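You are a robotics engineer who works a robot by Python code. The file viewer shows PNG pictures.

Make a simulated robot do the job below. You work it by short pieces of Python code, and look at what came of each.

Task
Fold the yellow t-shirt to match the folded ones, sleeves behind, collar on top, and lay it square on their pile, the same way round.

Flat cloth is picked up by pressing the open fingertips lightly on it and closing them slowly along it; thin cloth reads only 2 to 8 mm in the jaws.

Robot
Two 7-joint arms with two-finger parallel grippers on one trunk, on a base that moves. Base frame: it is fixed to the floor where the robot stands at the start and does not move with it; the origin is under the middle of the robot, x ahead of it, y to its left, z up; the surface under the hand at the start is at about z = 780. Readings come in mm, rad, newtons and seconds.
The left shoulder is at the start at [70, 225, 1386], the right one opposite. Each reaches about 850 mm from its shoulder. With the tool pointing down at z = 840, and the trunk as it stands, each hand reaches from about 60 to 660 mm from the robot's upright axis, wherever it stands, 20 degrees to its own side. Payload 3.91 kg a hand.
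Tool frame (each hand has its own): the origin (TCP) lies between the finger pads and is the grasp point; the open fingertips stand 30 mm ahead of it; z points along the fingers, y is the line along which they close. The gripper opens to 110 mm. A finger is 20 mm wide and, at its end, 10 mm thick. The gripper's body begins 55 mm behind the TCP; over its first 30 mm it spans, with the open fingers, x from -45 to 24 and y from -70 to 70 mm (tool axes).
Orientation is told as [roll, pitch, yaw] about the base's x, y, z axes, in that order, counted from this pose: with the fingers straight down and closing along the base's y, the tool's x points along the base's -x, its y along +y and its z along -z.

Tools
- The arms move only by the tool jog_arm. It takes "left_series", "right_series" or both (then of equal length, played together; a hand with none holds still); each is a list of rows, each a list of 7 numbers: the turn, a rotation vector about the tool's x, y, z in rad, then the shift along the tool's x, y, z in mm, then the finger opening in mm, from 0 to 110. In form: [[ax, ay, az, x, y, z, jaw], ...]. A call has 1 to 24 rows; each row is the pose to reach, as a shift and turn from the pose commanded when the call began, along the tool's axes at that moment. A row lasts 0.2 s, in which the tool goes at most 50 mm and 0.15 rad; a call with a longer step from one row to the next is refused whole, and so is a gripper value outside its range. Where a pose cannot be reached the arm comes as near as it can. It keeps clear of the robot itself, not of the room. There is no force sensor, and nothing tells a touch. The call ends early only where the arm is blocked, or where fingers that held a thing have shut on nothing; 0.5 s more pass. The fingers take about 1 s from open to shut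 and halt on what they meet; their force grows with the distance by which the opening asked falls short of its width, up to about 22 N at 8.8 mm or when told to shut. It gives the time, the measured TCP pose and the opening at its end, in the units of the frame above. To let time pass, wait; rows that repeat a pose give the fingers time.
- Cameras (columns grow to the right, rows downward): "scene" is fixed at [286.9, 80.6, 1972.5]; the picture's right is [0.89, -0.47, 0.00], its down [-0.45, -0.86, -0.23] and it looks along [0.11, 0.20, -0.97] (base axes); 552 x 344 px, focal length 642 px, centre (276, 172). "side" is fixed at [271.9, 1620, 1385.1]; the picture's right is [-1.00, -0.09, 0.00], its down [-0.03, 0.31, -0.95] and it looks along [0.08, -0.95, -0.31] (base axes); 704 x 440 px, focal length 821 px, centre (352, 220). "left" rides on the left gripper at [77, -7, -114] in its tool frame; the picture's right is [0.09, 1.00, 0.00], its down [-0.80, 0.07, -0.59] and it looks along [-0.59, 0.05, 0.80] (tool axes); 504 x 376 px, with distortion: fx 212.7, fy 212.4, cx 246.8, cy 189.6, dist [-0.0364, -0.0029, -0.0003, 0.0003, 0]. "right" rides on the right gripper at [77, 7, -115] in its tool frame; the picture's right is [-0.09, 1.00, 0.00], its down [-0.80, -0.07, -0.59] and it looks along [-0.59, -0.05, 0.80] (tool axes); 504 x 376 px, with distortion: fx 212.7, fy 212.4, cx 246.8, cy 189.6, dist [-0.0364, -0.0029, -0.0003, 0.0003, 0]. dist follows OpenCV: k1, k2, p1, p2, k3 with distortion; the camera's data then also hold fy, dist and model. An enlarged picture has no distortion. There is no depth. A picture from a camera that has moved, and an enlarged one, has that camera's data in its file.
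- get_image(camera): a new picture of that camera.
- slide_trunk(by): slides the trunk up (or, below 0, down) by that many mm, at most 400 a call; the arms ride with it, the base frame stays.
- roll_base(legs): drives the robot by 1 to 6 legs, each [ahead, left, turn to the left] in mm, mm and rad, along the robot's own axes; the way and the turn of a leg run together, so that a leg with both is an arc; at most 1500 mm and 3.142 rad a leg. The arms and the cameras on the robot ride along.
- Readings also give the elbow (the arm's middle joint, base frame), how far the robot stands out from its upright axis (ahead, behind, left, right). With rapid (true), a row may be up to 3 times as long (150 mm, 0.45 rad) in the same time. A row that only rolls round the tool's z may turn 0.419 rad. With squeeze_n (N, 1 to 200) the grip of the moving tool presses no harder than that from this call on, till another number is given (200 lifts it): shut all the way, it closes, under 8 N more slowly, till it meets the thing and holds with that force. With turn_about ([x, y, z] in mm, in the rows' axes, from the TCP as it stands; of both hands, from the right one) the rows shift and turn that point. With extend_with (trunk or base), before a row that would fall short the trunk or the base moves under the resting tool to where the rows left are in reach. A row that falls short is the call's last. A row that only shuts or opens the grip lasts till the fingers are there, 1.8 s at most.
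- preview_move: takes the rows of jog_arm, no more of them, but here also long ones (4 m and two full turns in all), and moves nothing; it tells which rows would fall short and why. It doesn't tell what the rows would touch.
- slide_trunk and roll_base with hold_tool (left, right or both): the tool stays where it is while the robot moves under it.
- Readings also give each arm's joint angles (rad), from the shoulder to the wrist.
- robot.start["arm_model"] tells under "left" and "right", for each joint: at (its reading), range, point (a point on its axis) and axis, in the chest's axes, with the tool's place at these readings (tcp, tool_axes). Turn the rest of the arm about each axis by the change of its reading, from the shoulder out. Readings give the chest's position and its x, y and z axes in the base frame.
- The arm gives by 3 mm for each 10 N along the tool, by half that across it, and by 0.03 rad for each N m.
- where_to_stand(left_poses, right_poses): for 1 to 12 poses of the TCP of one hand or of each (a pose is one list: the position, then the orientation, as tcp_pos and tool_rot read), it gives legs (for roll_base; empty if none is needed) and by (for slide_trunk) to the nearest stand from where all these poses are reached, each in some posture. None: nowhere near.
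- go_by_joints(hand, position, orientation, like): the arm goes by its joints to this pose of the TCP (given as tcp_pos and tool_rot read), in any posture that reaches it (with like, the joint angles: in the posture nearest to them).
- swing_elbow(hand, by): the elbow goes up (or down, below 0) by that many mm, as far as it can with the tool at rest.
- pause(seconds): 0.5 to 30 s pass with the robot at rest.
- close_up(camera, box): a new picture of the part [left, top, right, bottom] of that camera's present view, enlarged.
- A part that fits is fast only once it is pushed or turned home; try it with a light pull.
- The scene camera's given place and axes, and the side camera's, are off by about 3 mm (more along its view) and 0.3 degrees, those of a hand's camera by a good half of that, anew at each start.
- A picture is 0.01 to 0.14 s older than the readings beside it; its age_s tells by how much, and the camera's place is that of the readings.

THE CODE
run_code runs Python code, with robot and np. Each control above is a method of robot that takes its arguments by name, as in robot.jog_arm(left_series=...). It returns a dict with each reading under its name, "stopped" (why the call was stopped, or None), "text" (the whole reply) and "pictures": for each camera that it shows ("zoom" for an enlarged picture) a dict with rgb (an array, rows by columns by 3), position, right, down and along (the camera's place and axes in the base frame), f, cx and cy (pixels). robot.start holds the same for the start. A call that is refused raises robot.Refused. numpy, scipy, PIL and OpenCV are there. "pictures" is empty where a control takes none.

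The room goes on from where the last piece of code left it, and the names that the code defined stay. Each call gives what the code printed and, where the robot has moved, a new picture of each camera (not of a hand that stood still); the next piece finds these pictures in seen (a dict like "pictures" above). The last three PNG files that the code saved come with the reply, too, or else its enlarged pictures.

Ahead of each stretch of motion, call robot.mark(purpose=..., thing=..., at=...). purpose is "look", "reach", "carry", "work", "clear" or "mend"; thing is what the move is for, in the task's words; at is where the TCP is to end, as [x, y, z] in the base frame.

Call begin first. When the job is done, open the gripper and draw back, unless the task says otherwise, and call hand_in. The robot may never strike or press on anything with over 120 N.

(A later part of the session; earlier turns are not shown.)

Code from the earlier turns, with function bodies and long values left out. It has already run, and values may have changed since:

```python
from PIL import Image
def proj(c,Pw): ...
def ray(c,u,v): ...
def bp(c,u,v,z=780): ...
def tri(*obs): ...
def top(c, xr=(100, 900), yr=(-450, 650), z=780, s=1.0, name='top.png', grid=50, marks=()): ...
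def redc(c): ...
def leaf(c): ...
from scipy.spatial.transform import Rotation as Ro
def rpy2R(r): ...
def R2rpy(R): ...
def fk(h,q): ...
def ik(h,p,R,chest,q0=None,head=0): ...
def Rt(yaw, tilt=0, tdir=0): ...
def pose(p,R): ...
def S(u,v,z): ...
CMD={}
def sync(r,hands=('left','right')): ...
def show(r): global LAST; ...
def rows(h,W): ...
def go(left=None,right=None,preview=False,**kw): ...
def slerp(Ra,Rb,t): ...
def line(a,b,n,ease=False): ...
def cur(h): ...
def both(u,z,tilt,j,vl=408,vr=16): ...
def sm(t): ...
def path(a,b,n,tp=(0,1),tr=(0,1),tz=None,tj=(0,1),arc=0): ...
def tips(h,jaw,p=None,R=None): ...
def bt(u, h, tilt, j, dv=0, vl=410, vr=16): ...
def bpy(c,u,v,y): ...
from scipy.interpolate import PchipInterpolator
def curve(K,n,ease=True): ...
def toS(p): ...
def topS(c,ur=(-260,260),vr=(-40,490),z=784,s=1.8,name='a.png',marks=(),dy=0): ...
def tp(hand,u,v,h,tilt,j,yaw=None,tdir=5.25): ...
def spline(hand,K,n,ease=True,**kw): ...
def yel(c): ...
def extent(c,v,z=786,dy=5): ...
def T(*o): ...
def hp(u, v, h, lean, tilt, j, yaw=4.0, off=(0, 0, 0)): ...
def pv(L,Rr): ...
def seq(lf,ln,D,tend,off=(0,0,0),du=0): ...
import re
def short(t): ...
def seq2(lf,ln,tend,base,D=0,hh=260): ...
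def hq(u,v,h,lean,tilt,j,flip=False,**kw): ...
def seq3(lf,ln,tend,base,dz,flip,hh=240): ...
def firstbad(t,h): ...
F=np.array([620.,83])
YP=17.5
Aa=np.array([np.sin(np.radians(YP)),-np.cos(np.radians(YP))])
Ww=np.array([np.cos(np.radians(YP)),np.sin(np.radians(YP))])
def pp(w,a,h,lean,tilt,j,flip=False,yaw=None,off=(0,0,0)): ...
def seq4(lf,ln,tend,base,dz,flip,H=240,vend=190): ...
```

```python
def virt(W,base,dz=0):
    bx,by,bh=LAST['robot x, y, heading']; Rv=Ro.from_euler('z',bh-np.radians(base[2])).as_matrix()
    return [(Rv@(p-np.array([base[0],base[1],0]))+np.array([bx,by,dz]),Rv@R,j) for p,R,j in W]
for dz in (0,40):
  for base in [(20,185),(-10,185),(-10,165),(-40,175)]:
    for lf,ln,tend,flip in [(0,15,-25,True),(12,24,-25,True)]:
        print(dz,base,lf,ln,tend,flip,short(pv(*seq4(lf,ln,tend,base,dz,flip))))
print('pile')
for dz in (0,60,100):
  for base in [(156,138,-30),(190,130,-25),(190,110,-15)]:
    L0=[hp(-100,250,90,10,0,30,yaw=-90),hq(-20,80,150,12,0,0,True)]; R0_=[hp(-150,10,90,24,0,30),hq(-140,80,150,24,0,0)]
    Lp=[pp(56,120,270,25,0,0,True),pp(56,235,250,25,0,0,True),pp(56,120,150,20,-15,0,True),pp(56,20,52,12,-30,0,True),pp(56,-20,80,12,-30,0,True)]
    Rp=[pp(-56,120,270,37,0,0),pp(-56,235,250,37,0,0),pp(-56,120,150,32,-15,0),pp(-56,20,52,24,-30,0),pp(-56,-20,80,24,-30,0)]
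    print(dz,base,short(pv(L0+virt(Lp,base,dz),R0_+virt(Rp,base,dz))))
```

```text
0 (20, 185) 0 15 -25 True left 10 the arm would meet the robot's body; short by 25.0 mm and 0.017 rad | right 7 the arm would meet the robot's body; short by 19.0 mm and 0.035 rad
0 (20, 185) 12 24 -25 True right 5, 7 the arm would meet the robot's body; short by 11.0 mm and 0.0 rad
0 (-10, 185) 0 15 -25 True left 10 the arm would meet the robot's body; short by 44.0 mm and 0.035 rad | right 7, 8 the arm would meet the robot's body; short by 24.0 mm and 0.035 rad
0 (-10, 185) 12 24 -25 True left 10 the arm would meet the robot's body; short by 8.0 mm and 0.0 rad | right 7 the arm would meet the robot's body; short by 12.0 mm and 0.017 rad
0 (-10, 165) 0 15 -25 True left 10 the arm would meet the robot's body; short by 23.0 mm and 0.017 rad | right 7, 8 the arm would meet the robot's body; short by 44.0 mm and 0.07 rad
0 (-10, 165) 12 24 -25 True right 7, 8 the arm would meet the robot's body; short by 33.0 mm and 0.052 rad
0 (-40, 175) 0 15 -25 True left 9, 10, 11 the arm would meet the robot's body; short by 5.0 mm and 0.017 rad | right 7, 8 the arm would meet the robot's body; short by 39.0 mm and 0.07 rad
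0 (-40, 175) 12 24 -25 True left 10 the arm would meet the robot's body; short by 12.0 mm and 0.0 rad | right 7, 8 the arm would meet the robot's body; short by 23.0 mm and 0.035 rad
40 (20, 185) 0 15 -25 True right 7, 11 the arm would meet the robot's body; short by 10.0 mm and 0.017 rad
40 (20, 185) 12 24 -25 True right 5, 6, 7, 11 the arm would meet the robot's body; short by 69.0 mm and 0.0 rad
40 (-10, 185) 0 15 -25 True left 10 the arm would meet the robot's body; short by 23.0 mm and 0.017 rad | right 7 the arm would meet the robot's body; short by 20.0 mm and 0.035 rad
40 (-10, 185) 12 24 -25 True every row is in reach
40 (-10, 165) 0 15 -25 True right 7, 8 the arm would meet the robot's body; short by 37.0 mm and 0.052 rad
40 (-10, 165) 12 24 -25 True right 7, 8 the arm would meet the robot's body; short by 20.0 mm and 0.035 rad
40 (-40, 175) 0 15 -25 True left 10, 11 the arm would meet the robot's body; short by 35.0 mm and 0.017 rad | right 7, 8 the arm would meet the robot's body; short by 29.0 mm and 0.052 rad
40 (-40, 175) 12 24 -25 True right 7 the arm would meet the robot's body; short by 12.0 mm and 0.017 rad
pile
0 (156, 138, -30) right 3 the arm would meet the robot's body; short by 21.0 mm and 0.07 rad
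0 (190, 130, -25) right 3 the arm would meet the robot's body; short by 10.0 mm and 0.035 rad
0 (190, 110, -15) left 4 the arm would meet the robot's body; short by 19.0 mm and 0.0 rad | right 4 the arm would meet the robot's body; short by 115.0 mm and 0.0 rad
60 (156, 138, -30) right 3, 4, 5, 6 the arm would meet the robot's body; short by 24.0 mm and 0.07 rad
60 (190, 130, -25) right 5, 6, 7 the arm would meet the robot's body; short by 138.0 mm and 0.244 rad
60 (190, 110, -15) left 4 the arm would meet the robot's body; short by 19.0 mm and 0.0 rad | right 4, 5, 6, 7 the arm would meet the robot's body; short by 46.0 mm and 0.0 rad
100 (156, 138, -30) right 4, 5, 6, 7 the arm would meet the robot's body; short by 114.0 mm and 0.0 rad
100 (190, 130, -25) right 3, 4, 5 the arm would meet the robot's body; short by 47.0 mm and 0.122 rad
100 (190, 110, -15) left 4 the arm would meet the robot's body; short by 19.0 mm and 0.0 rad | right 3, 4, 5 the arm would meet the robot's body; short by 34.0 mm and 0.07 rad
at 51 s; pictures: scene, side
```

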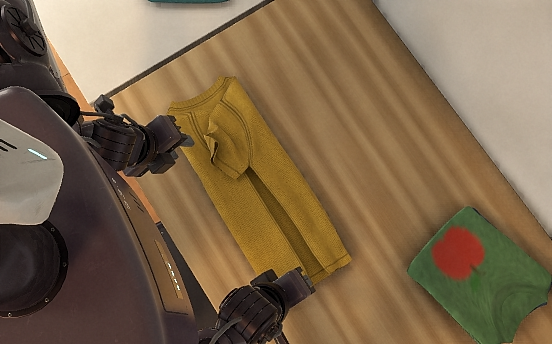

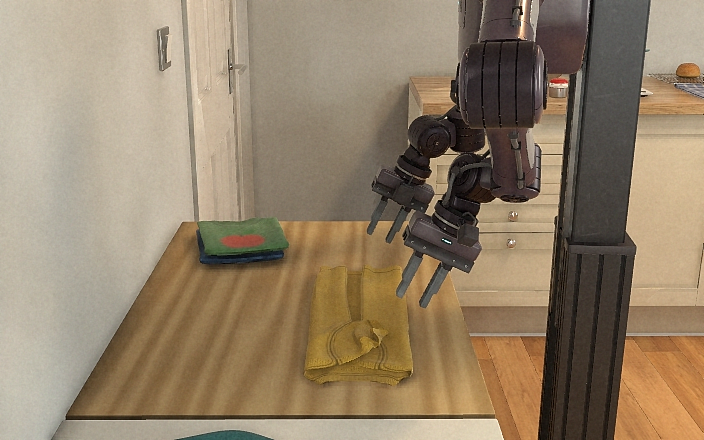

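```python
def spl(fn,K,n,ease=True,**kw):
    K=np.array(K,float); s=np.r_[0,np.cumsum(np.linalg.norm(np.diff(K[:,:3],axis=0),axis=1)+1e-6)]; s/=s[-1]
    f=PchipInterpolator(s,K); t=np.arange(1,n+1)/n
    return [fn(*k,**kw) for k in f(sm(t) if ease else t)]
a=hq(-76,338,42,15,0,16,True)
L=path(cur('left'),a,14,tz=(.4,1))
L+=spl(hq,[(-76,338,42,15,0,16),(-80,338,24,15,0,16),(-92,338,18.5,15,0,16),(-150,338,18,15,0,16),(-188,338,18.5,15,0,16),(-203,335,32,15,0,16),(-200,320,70,15,0,16)],14,flip=True)
r=go(left=L,preview=True)
if 'every row' in r['text']:
    robot.mark(purpose='mend',thing='yellow t-shirt (smooth the curled sleeve tip)',at=[float(x) for x in L[-1][0]])
    go(left=L[:14]); go(left=L[14:])
    robot.close_up(camera='side',box=[270,260,470,390]); robot.close_up(camera='scene',box=[140,60,340,200])
```

```text
every row is in reach
t 54.1 stopped None
  left [390.  441.6 852.6] err [-0.1 -1.5  1.6] [-0.002 -0.     0.004] jaw 15.1 q [ 0.78  1.08 -1.79  1.97 -0.47 -0.81 -1.04] elbow [258.0, 691.0, 1270.0]
  right [339.4 114.6 887.3] err [-1.5 -1.4  0.1] [0.002 0.001 0.003] jaw 29.5 q [-0.32  0.62 -1.07  2.07  0.8  -1.02 -1.26] elbow [80.0, -175.0, 1142.0]
t 57.5 stopped None
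  left [267.5 412.2 880.3] err [-0.8 -1.6  1.3] [-0.002 -0.    -0.003] jaw 15.1 q [ 0.67  1.15 -2.09  2.24  0.14 -1.06 -1.42] elbow [228.0, 702.9, 1271.0]
  right [339.6 114.6 887.3] err [-1.3 -1.4  0.1] [0.002 0.001 0.003] jaw 29.5 q [-0.31  0.62 -1.07  2.08  0.8  -1.02 -1.26] elbow [81.0, -175.0, 1141.0]
at 57 s; pictures: scene, left, side, 196_zoom.png, 197_zoom.png
```

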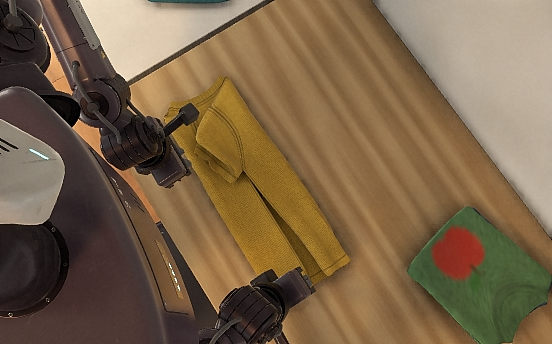

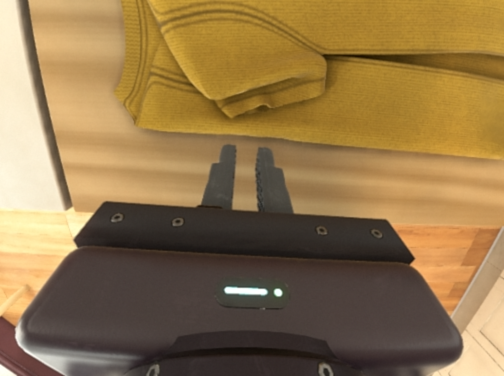

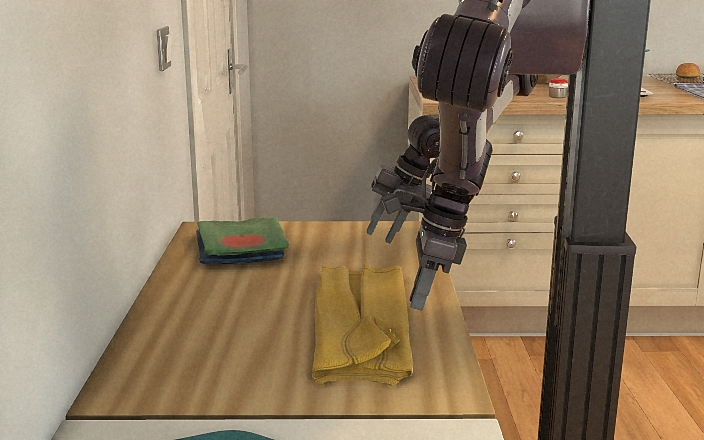

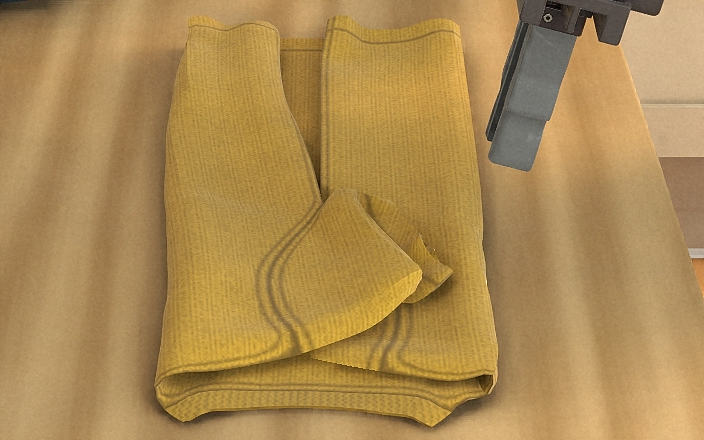

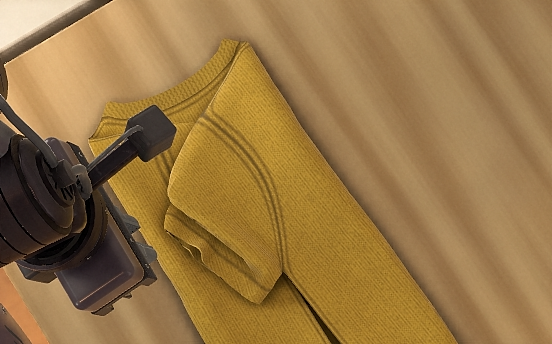

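```python
P6=dict(seen)
topS(seen['scene'],ur=(-260,60),dy=5,s=2,z=788)
for v in (80,120,180,225,280,340,420): print(v,extent(seen['scene'],v,788))
topS(seen['left'],ur=(-240,0),vr=(150,470),s=3,z=792,name='b.png')
za=robot.close_up(camera='left',box=[105,0,345,150])['pictures']['zoom']; Image.fromarray(za['rgb']).save('c.png')
```

```text
80 (np.float64(-199.0), np.float64(-40.5))
120 (np.float64(-203.0), np.float64(-40.5))
180 (np.float64(-198.5), np.float64(-38.5))
225 (np.float64(-196.0), np.float64(-41.0))
280 (np.float64(-192.0), np.float64(-44.0))
340 (np.float64(-192.0), np.float64(-47.0))
420 (np.float64(-190.0), np.float64(-43.5))
at 57 s; pictures: a.png, b.png, c.png
```

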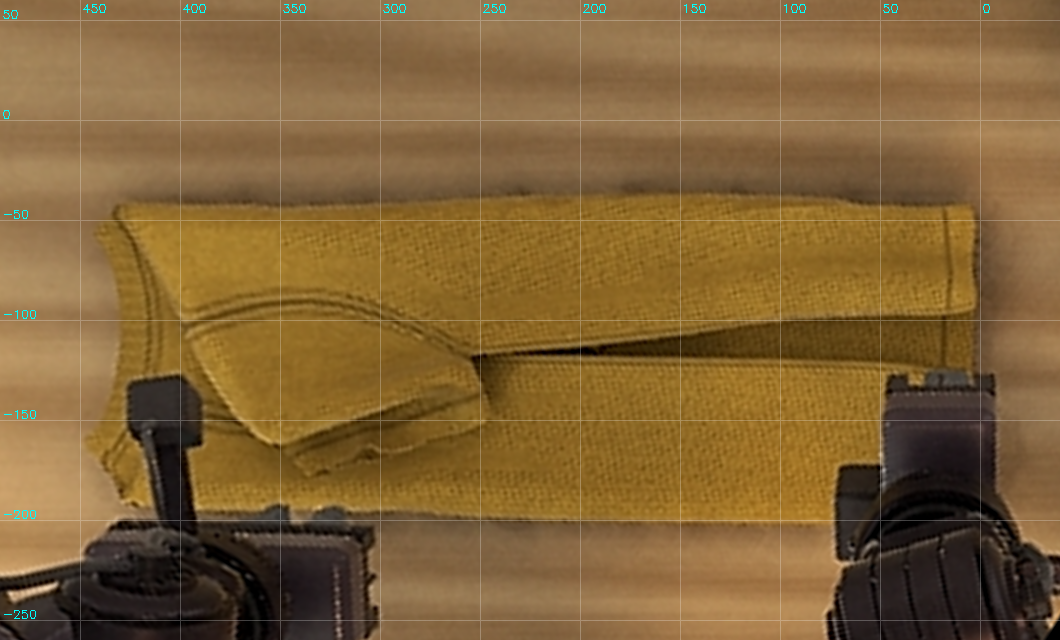

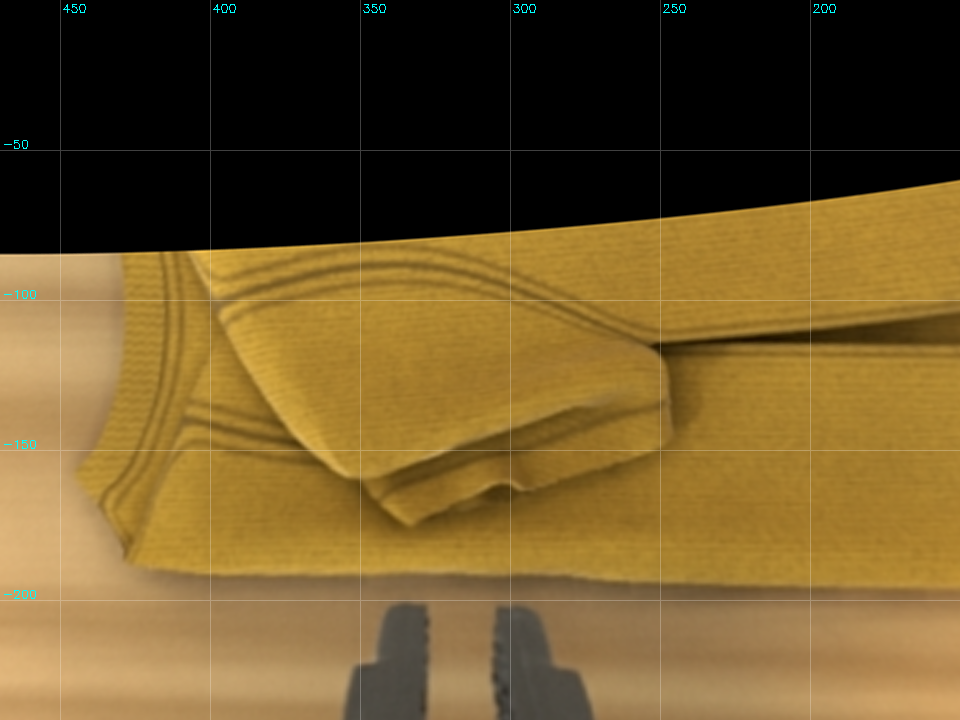

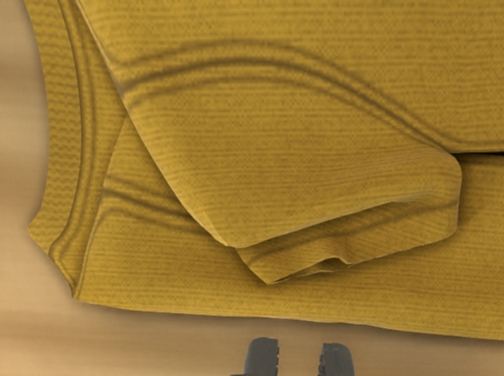

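```python
zb=robot.close_up(camera='side',box=[305,305,425,390])['pictures']['zoom']
zc=robot.close_up(camera='scene',box=[170,70,290,190])['pictures']['zoom']
za=robot.close_up(camera='left',box=[105,0,345,150])['pictures']['zoom']
```

```text
at 57 s; pictures: 200_zoom.png, 201_zoom.png, 202_zoom.png
```

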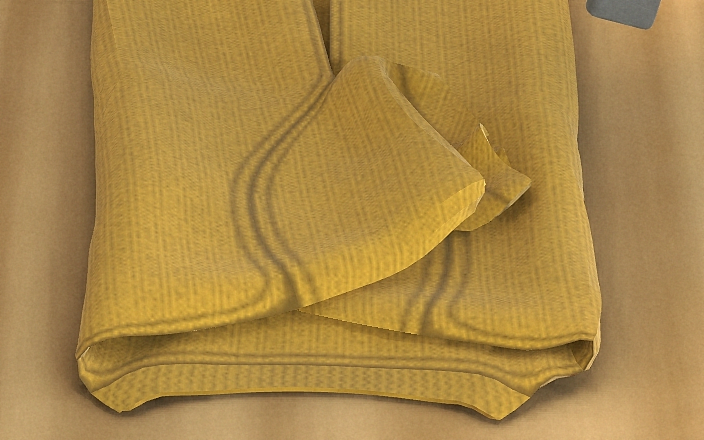

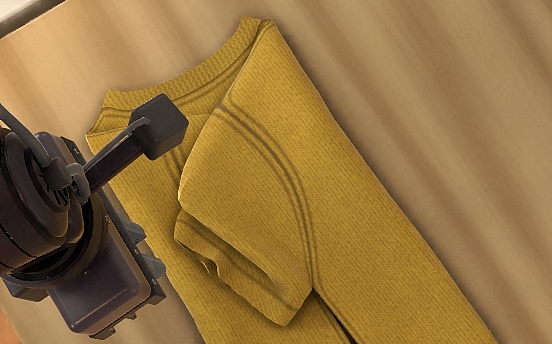

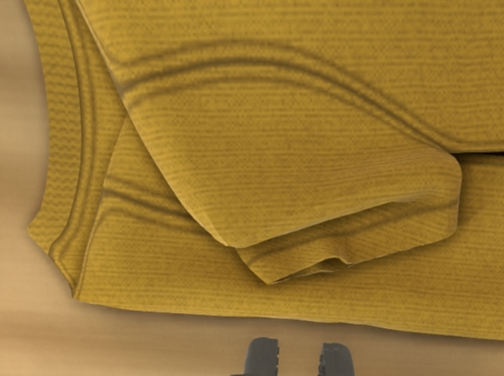

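```python
print('seam top',T((za,120,90),(zb,290,308),(zc,222,105)))
print('armpit',T((za,455,153),(zb,335,77),(zc,314,289)))
print('pleat',T((za,230,246),(zb,483,190),(zc,179,203)))
print('tip',T((za,270,283),(zb,530,180),(zc,175,235)))
print('collar tip',T((za,28,232),(zb,497,419),(zc,86,134)))
print('low corner',T((za,456,233),(zc,283,326),(zb,440,77)))
for h in (8,12,16,20):
    print(h,toS(bp(za,262,60,780+h)).round(),toS(bp(zc,283,168,780+h)-[0,5,0]).round(),toS(bp(zb,246,190,780+h)).round())
```

```text
seam top (array([-100.8,  399.4]), np.float64(9.1), [0.9, 0.7, 1.0])
armpit (array([-116.7,  255.3]), np.float64(17.3), [1.4, 1.3, 1.8])
pleat (array([-160.3,  351.4]), np.float64(23.7), [1.4, 1.2, 2.3])
tip (array([-174.8,  334.4]), np.float64(19.1), [2.5, 0.7, 2.5])
collar tip (array([-168.8,  444. ]), np.float64(-1.8), [12.3, 9.9, 20.9])
low corner (array([-148.5,  246.6]), np.float64(13.2), [1.7, 0.6, 1.8])
8 [-86. 339.] [-91. 335.] [-87. 320.]
12 [-88. 339.] [-91. 334.] [-87. 328.]
16 [-89. 338.] [-91. 333.] [-87. 336.]
20 [-91. 338.] [-92. 332.] [-87. 344.]
at 57 s; pictures: none, as the robot has not moved
```

```python
L=spl(hq,[(-200,320,70,15,0,16),(-140,330,58,11,0,42),(-102,335,35,8,0,50),(-98,335,10.5,8,0,50)],9,flip=True)
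L+=line(L[-1],hq(-60,335,10.5,8,0,50,True),8,ease=True)
robot.mark(purpose='mend',thing='yellow t-shirt (slide the second side back to the pile\'s width)',at=[float(x) for x in L[-1][0]])
go(left=L)
sc=robot.get_image(camera='scene')['pictures']['scene']
topS(sc,ur=(-260,60),dy=5,s=2,z=788)
z=robot.close_up(camera='side',box=[280,260,460,390])['pictures']['zoom']; Image.fromarray(z['rgb']).save('b.png')
```

```text
t 61.3 stopped None
  left [409.9 440.  821.1] err [-0.  -1.8  0.9] [ 0.002 -0.001  0.002] jaw 48.4 q [ 0.74  0.96 -1.66  1.78 -0.68 -0.67 -0.98] elbow [275.0, 670.0, 1245.0]
  right [339.6 114.5 887.3] err [-1.3 -1.5  0.1] [0.002 0.001 0.003] jaw 29.5 q [-0.31  0.62 -1.07  2.08  0.8  -1.02 -1.26] elbow [81.0, -175.0, 1141.0]
at 61 s; pictures: scene, left, side, a.png, b.png
```

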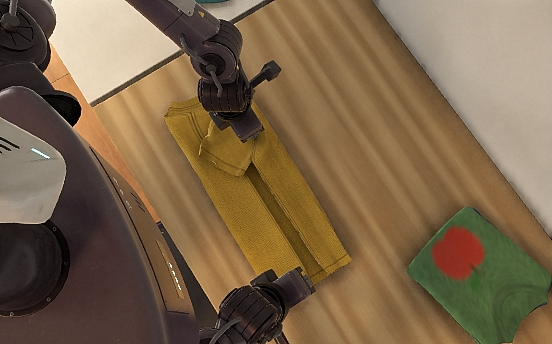

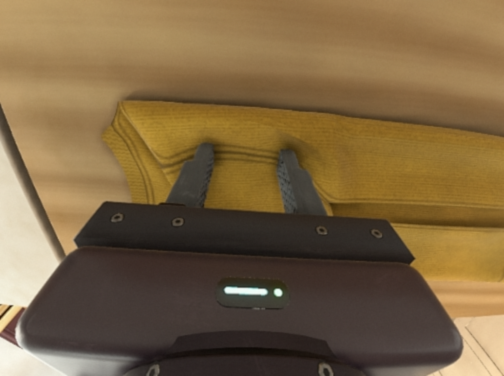

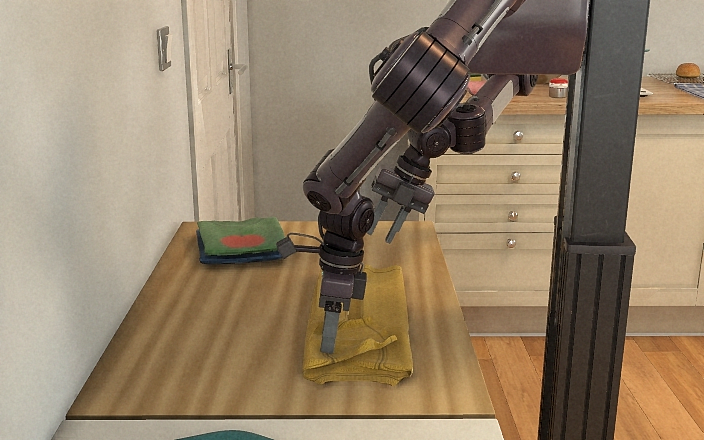

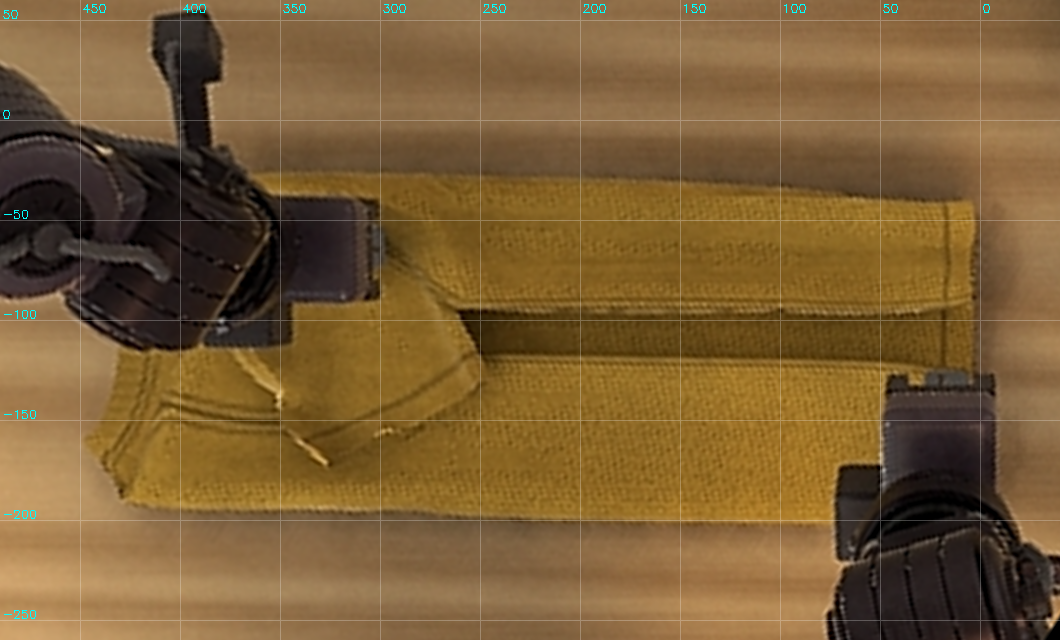

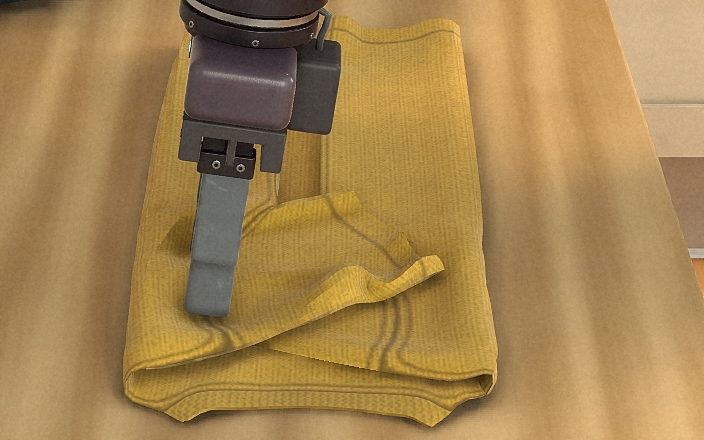

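```python
L=spl(hq,[(-60,335,10.5,8,0,50),(-58,335,30,8,0,48),(-52,315,70,9,0,42),(-30,240,95,11,0,36)],7,flip=True)
robot.mark(purpose='clear',thing='yellow t-shirt',at=[float(x) for x in L[-1][0]])
go(left=L)
robot.mark(purpose='reach',thing='yellow t-shirt (hem)',at=[float(x) for x in S(-62,26,815)])
r=robot.roll_base(legs=[[-80,-25,0]]); sync(r); show(r); print(r['robot x, y, heading'])
sc=robot.get_image(camera='scene')['pictures']['scene']
topS(sc,ur=(-260,60),dy=5,s=2,z=788)
```

```text
t 64.0 stopped None
  left [445.8 349.2 904.9] err [-1.2 -0.6  0.5] [ 0.    -0.002  0.002] jaw 36.7 q [ 0.87  0.75 -1.55  1.89 -1.13 -0.78 -0.55] elbow [329.0, 626.0, 1237.0]
  right [340.1 114.3 887.6] err [-0.8 -1.7  0.4] [0.003 0.001 0.003] jaw 29.5 q [-0.31  0.62 -1.07  2.08  0.8  -1.02 -1.26] elbow [81.0, -175.0, 1141.0]
t 65.7 stopped None
  left [364.5 323.7 905.1] err [0. 0. 0.] [0. 0. 0.] jaw 36.7 q [ 0.87  0.75 -1.55  1.89 -1.13 -0.78 -0.55] elbow [248.1, 601.0, 1237.0]
  right [259.   88.8 887.7] err [0. 0. 0.] [0. 0. 0.] jaw 29.5 q [-0.31  0.62 -1.07  2.08  0.8  -1.02 -1.26] elbow [1.0, -200.0, 1141.0]
[-0.3, 184.6, 0.002]
at 66 s; pictures: scene, right, left, side, a.png
```

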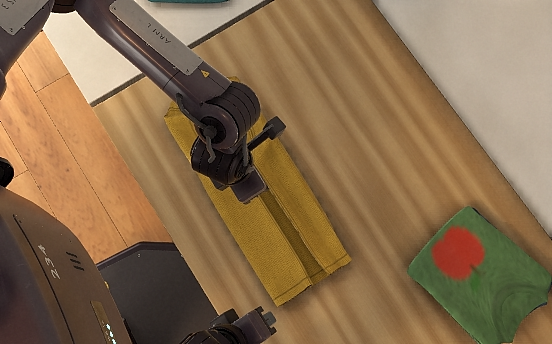

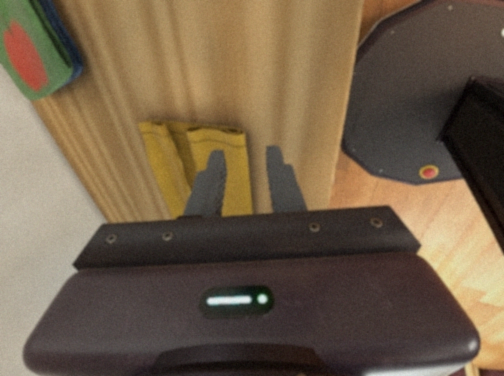

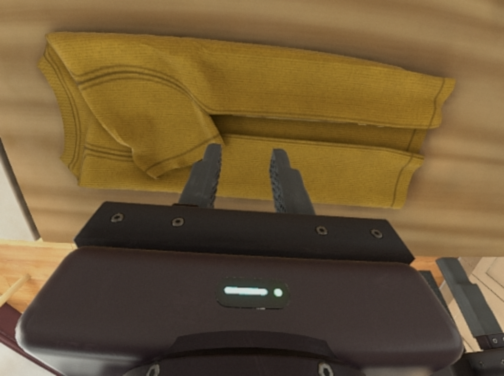

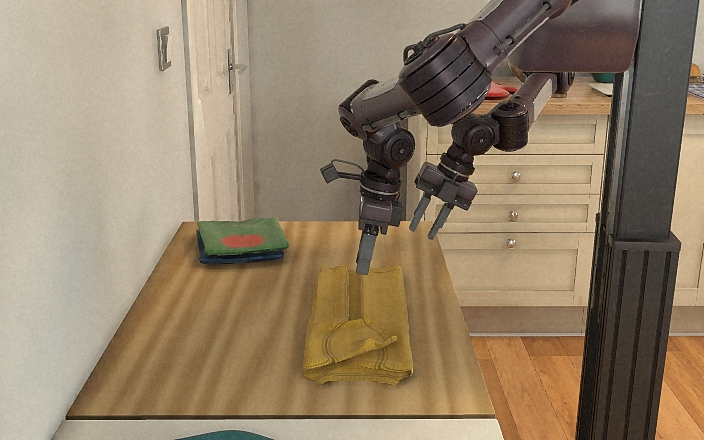

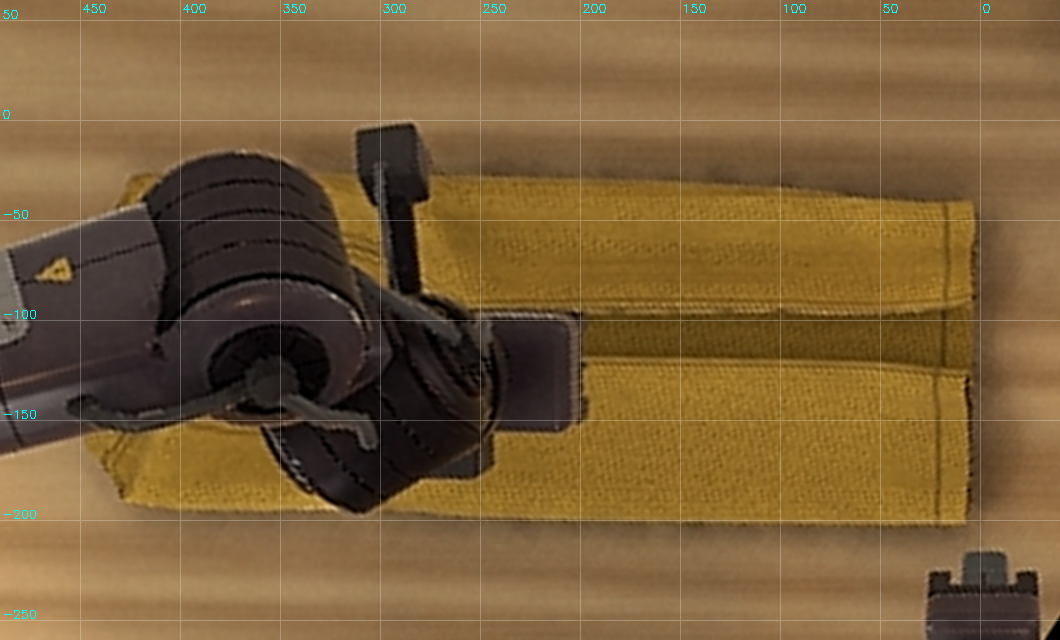

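```python
P7=dict(seen)
LF,LN=12,24
def two(v,h,tilt,j,uc=None,sep=116,lf=None,ln=None,yaw=3.7,dh=2):
    # formation along the strip's own axis
    uc=-121.8+0.027*v if uc is None else uc
    k=np.radians(yaw-5.25); du,dv=sep/2*np.cos(k),sep/2*np.sin(k)
    return (hq(uc+du,v+dv,h,LF if lf is None else lf,tilt,j,True,yaw=yaw),hq(uc-du,v-dv,h+dh,LN if ln is None else ln,tilt,j,False,yaw=yaw))
hv=two(38,34,0,44)
L=path(cur('left'),hv[0],14,tz=(.3,1)); Rr=path(cur('right'),hv[1],14,tz=(.3,1))
K=[two(38,4,0,44),two(56,4,0,0),two(50,120,0,0),two(30,235,0,0),two(110,160,-8,0),two(170,70,-15,0),two(190,32,-20,0),two(205,80,-15,20),two(40,60,10,40),two(40,10,12,40),two(50,230,0,0)]
print(short(pv(L[1::2]+[k[0] for k in K],Rr[1::2]+[k[1] for k in K])))
```

```text
every row is in reach
at 66 s; pictures: scene, side
```

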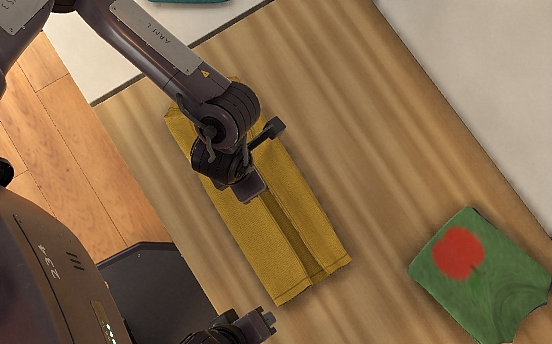

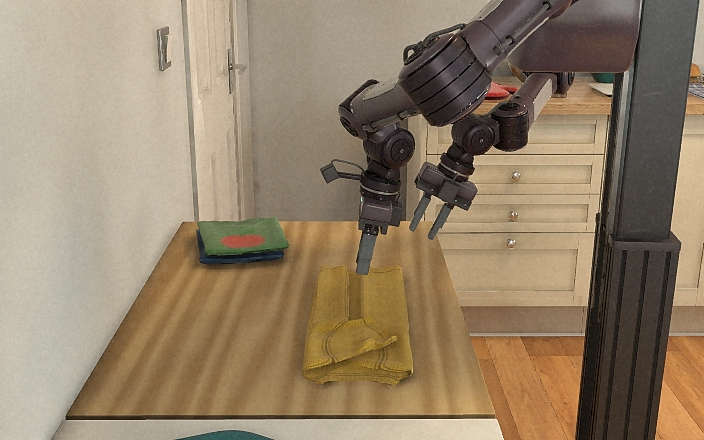

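```python
robot.mark(purpose='reach',thing='yellow t-shirt (hem)',at=[float(x) for x in two(38,4,0,44)[0][0]])
go(left=L,right=Rr)
gl=robot.get_image(camera='left')['pictures']['left']; gr=robot.get_image(camera='right')['pictures']['right']
g=two(38,6,0,44)
topS(gl,ur=(-200,0),vr=(-40,160),z=790,s=3,name='a.png',marks=tips('left',44,g[0][0],g[0][1]));
topS(gr,ur=(-230,-30),vr=(-40,160),z=790,s=3,name='b.png',marks=tips('right',44,g[1][0],g[1][1]));
```

```text
t 69.4 stopped None
  left [433.7 143.8 843.7] err [ 1.3 -0.3  0.4] [-0.002  0.001  0.004] jaw 42.7 q [ 0.88  0.08 -1.58  1.15 -1.02 -0.76 -0.65] elbow [301.0, 415.0, 1193.0]
  right [311.5 137.  843.8] err [0.8 0.7 0.4] [ 0.002  0.004 -0.003] jaw 42.6 q [-0.5  -0.01 -0.63  1.79  0.72 -0.82 -0.23] elbow [-60.0, -25.0, 1115.0]
at 69 s; pictures: scene, right, left, side, a.png, b.png
```

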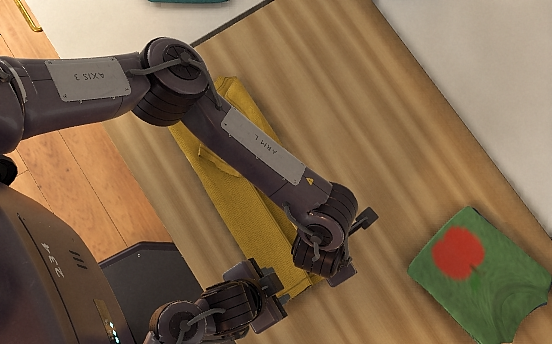

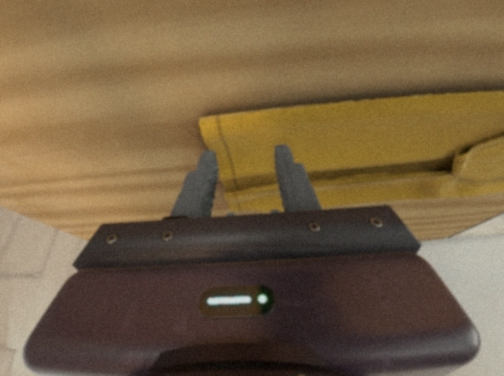

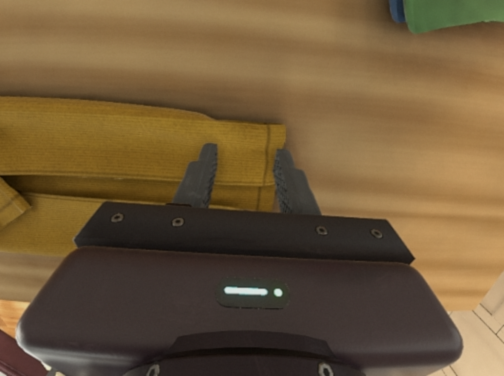

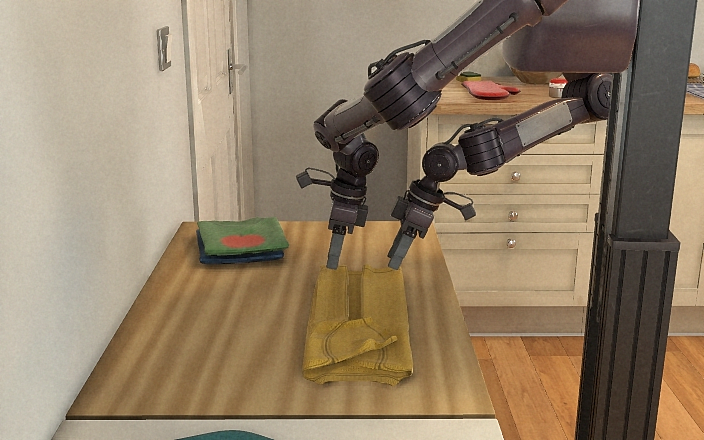

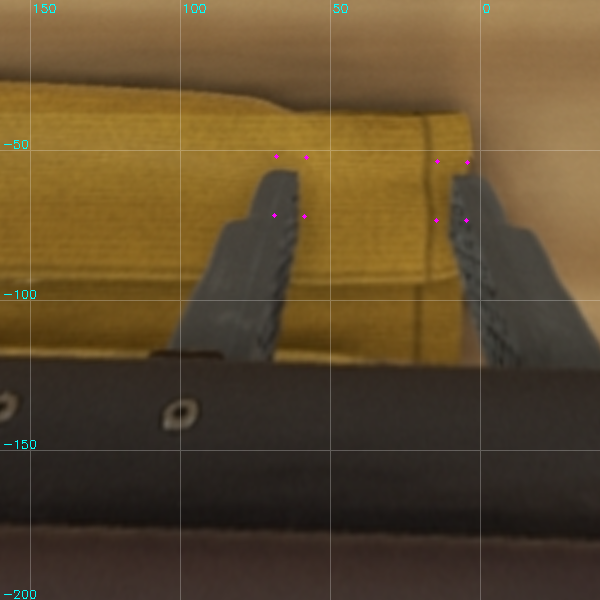

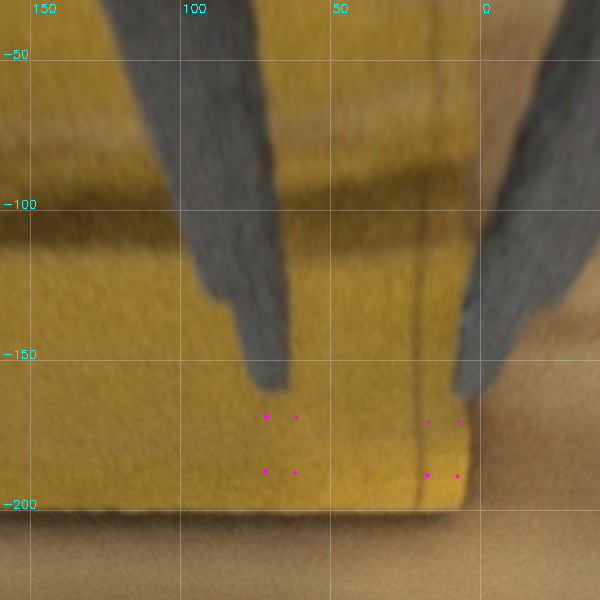

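```python
a=two(39,3.6,0,44)
r=go(left=path(cur('left'),a[0],5),right=path(cur('right'),a[1],5))
gv=[r[h+'_tcp_pos'][2]-CMD[h][0][2] for h in('left','right')]; print(gv)
if all(1.5<g<5 for g in gv):
    b=two(56,3.8,0,0)
    go(left=line(a[0],b[0],9)+[b[0]],right=line(a[1],b[1],9)+[b[1]])
    robot.close_up(camera='right',box=[150,80,350,220]); robot.close_up(camera='left',box=[150,80,350,220]);
```

```text
t 70.9 stopped None
  left [433.9 144.4 815.5] err [ 1.6 -0.7  2.6] [-0.005 -0.002  0.002] jaw 42.8 q [ 0.85  0.05 -1.63  1.05 -0.92 -0.73 -0.73] elbow [295.0, 406.0, 1187.0]
  right [311.  138.5 815.4] err [0.4 1.2 2.4] [ 0.    -0.    -0.004] jaw 42.6 q [-0.48 -0.03 -0.59  1.69  0.64 -0.76 -0.16] elbow [-55.0, -20.0, 1113.0]
[np.float64(2.555571977985778), np.float64(2.393636270721913)]
t 73.3 stopped None
  left [432.2 160.2 815.7] err [ 1.  -1.9  2.6] [-0.009 -0.002  0.   ] jaw 8.1 q [ 0.85  0.11 -1.63  1.12 -0.91 -0.72 -0.72] elbow [296.0, 424.0, 1188.0]
  right [310.8 154.9 815.5] err [1.3 0.7 2.3] [-0.001 -0.007 -0.002] jaw 7.6 q [-0.47 -0.05 -0.63  1.66  0.68 -0.74 -0.17] elbow [-50.0, -12.0, 1112.0]
at 73 s; pictures: scene, right, left, side, 219_zoom.png, 220_zoom.png
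```

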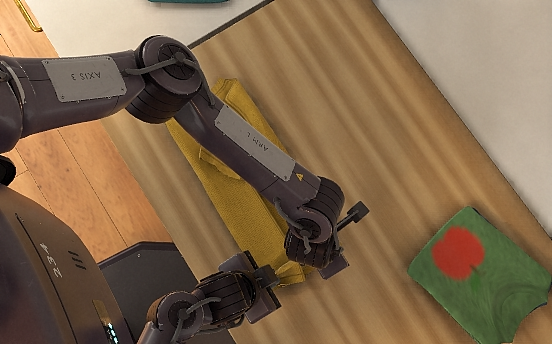

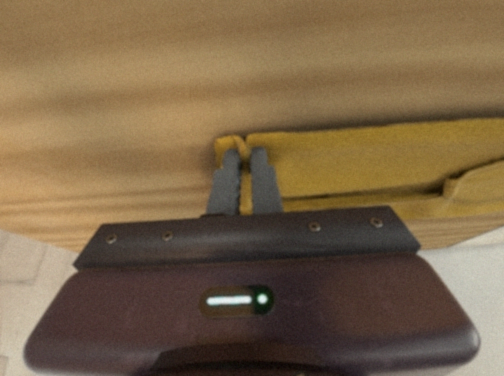

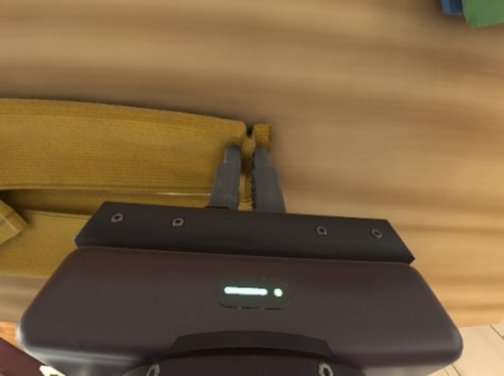

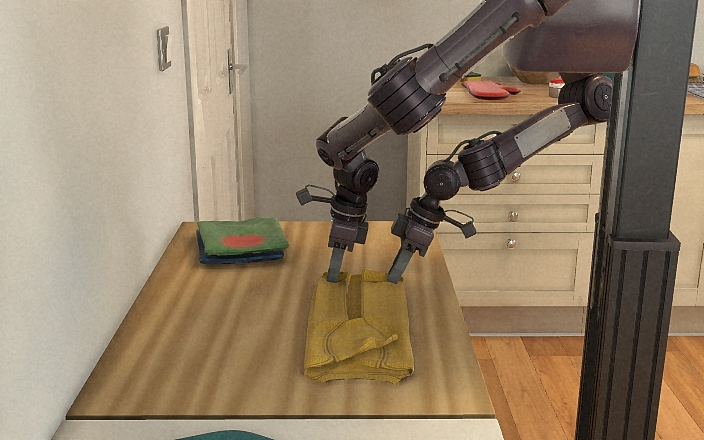

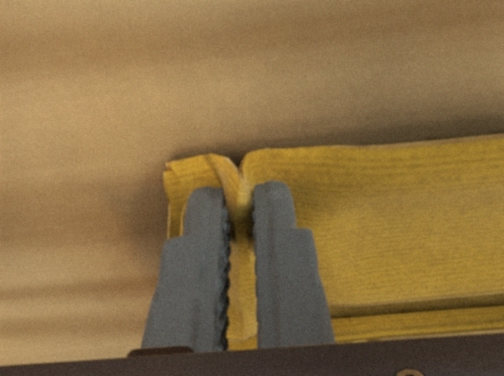

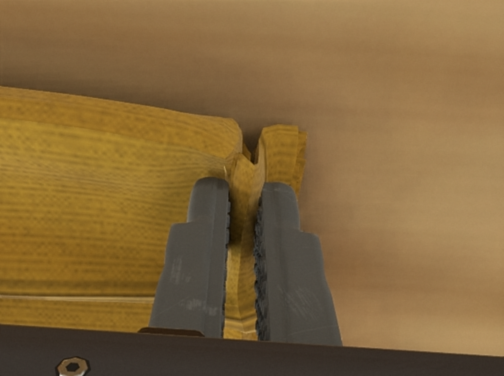

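```python
def spl2(K,n,ease=True,fn=None,**kw):
    K=np.array(K,float); s=np.r_[0,np.cumsum(np.linalg.norm(np.diff(K[:,:2],axis=0),axis=1)+1e-6)]; s/=s[-1]
    f=PchipInterpolator(s,K); t=np.arange(1,n+1)/n
    W=[(fn or two)(*k,**kw) for k in f(sm(t) if ease else t)]
    return [w[0] for w in W],[w[1] for w in W]
P8=dict(seen)
L,Rr=spl2([(56,3.8,0,0),(55,40,0,0),(48,120,0,0),(32,235,0,0)],14)
robot.mark(purpose='work',thing='yellow t-shirt (fold the hem half over the back)',at=[float(x) for x in two(190,32,-20,0)[0][0]])
go(left=L,right=Rr)
sc=robot.get_image(camera='scene')['pictures']['scene']
topS(sc,ur=(-260,60),vr=(-100,430),dy=5,s=2,z=785)
z=robot.close_up(camera='side',box=[250,130,530,370])['pictures']['zoom']; Image.fromarray(z['rgb']).save('b.png')
```

```text
t 78.8 stopped None
  left [ 433.8  137.7 1044.2] err [ 1.  -0.4 -0.1] [-0.004  0.     0.001] jaw 8.0 q [ 1.43  0.1  -1.68  1.6  -1.45 -0.36 -0.  ] elbow [367.0, 419.0, 1341.0]
  right [ 311.3  131.4 1044.6] err [0.2 1.1 0.2] [ 0.    -0.002  0.   ] jaw 7.4 q [ 0.24  0.66 -1.23  2.39  0.32 -1.68  0.93] elbow [135.0, -210.0, 1146.0]
at 79 s; pictures: scene, right, left, side, a.png, b.png
```

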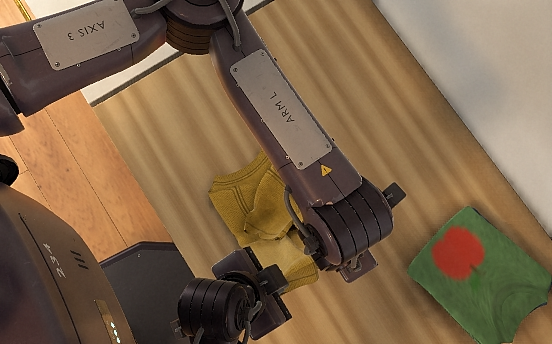

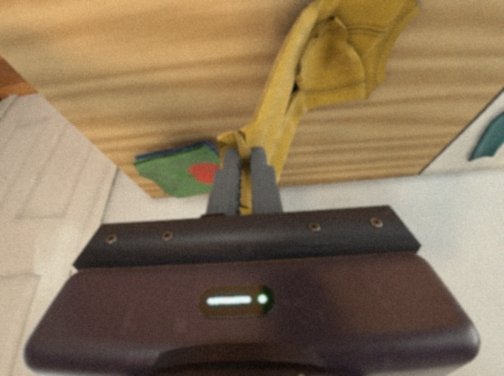

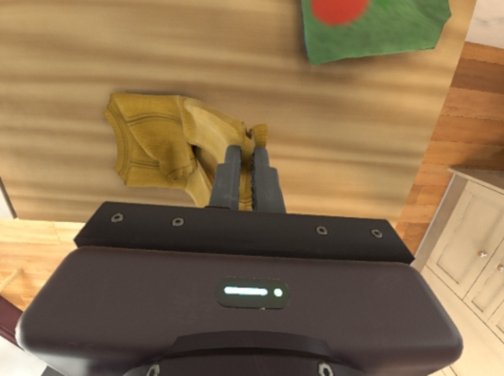

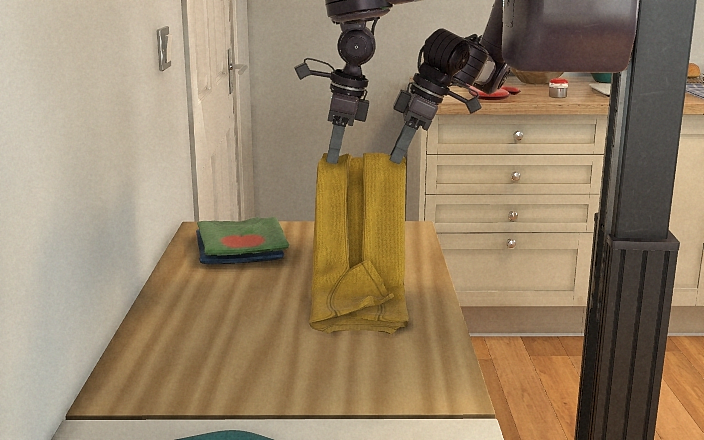

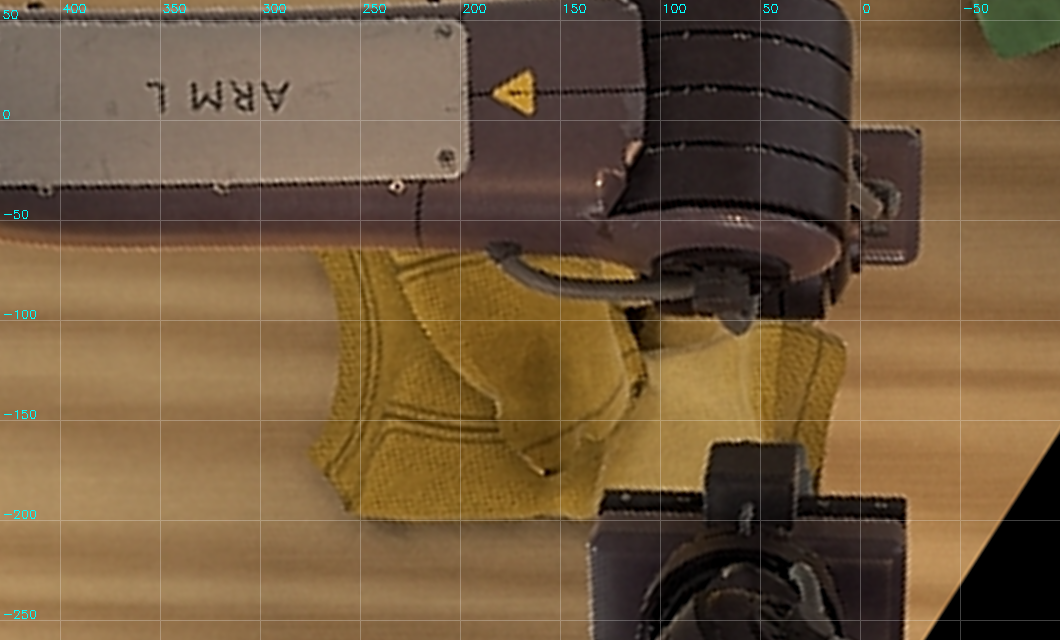

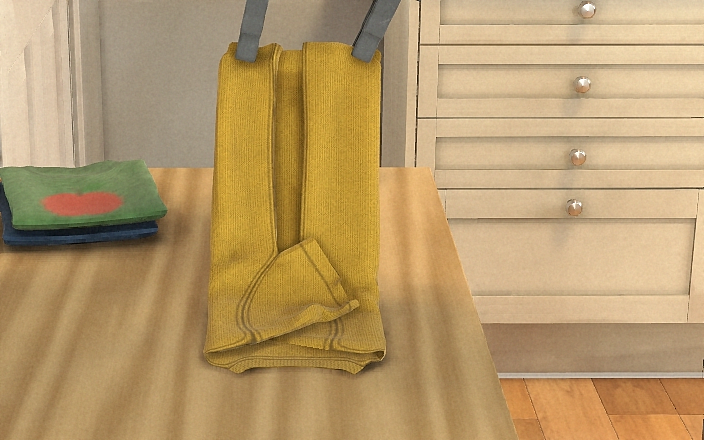

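```python
for te in (-25,-20,-15,-10,-5):
    K=[(32,235,0,0),(50,195,0,0),(95,155,te*.2,0),(150,110,te*.55,0),(188,62,te*.9,0),(203,30,te,0)]
    L,Rr=spl2(K,16)
    ex=[two(205,32,te,30),two(222,45,te*.8,30),two(222,85,te*.4,30)]
    t=short(pv(L+[e[0] for e in ex],Rr+[e[1] for e in ex])); print(te,t)
    if 'every row' in t: break
if 'every row' in t:
    go(left=L,right=Rr)
    sc=robot.get_image(camera='scene')['pictures']['scene']
    topS(sc,ur=(-260,60),vr=(-50,380),dy=5,s=2,z=795)
    z=robot.close_up(camera='side',box=[270,230,470,355])['pictures']['zoom']; Image.fromarray(z['rgb']).save('b.png')
```

```text
-25 right 14, 15, 16, 17, 18, 19 the arm would meet the robot's body; short by 11.0 mm and 0.017 rad
-20 right 15, 16, 17, 18 the arm would meet the robot's body; short by 7.0 mm and 0.0 rad
-15 every row is in reach
t 83.2 stopped None
  left [421.9 316.4 838.7] err [ 0.6 -0.   0.4] [0.    0.    0.003] jaw 7.8 q [ 1.12  0.7  -2.03  1.63 -0.46 -0.38 -0.75] elbow [283.0, 591.0, 1272.0]
  right [300.1 309.  838.8] err [0.5 0.9 0.3] [ 0.004 -0.002 -0.003] jaw 7.1 q [ 0.41 -0.08 -1.67  1.24  0.23 -1.53  1.28] elbow [188.0, 4.0, 1112.0]
at 83 s; pictures: scene, right, left, side, a.png, b.png
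```

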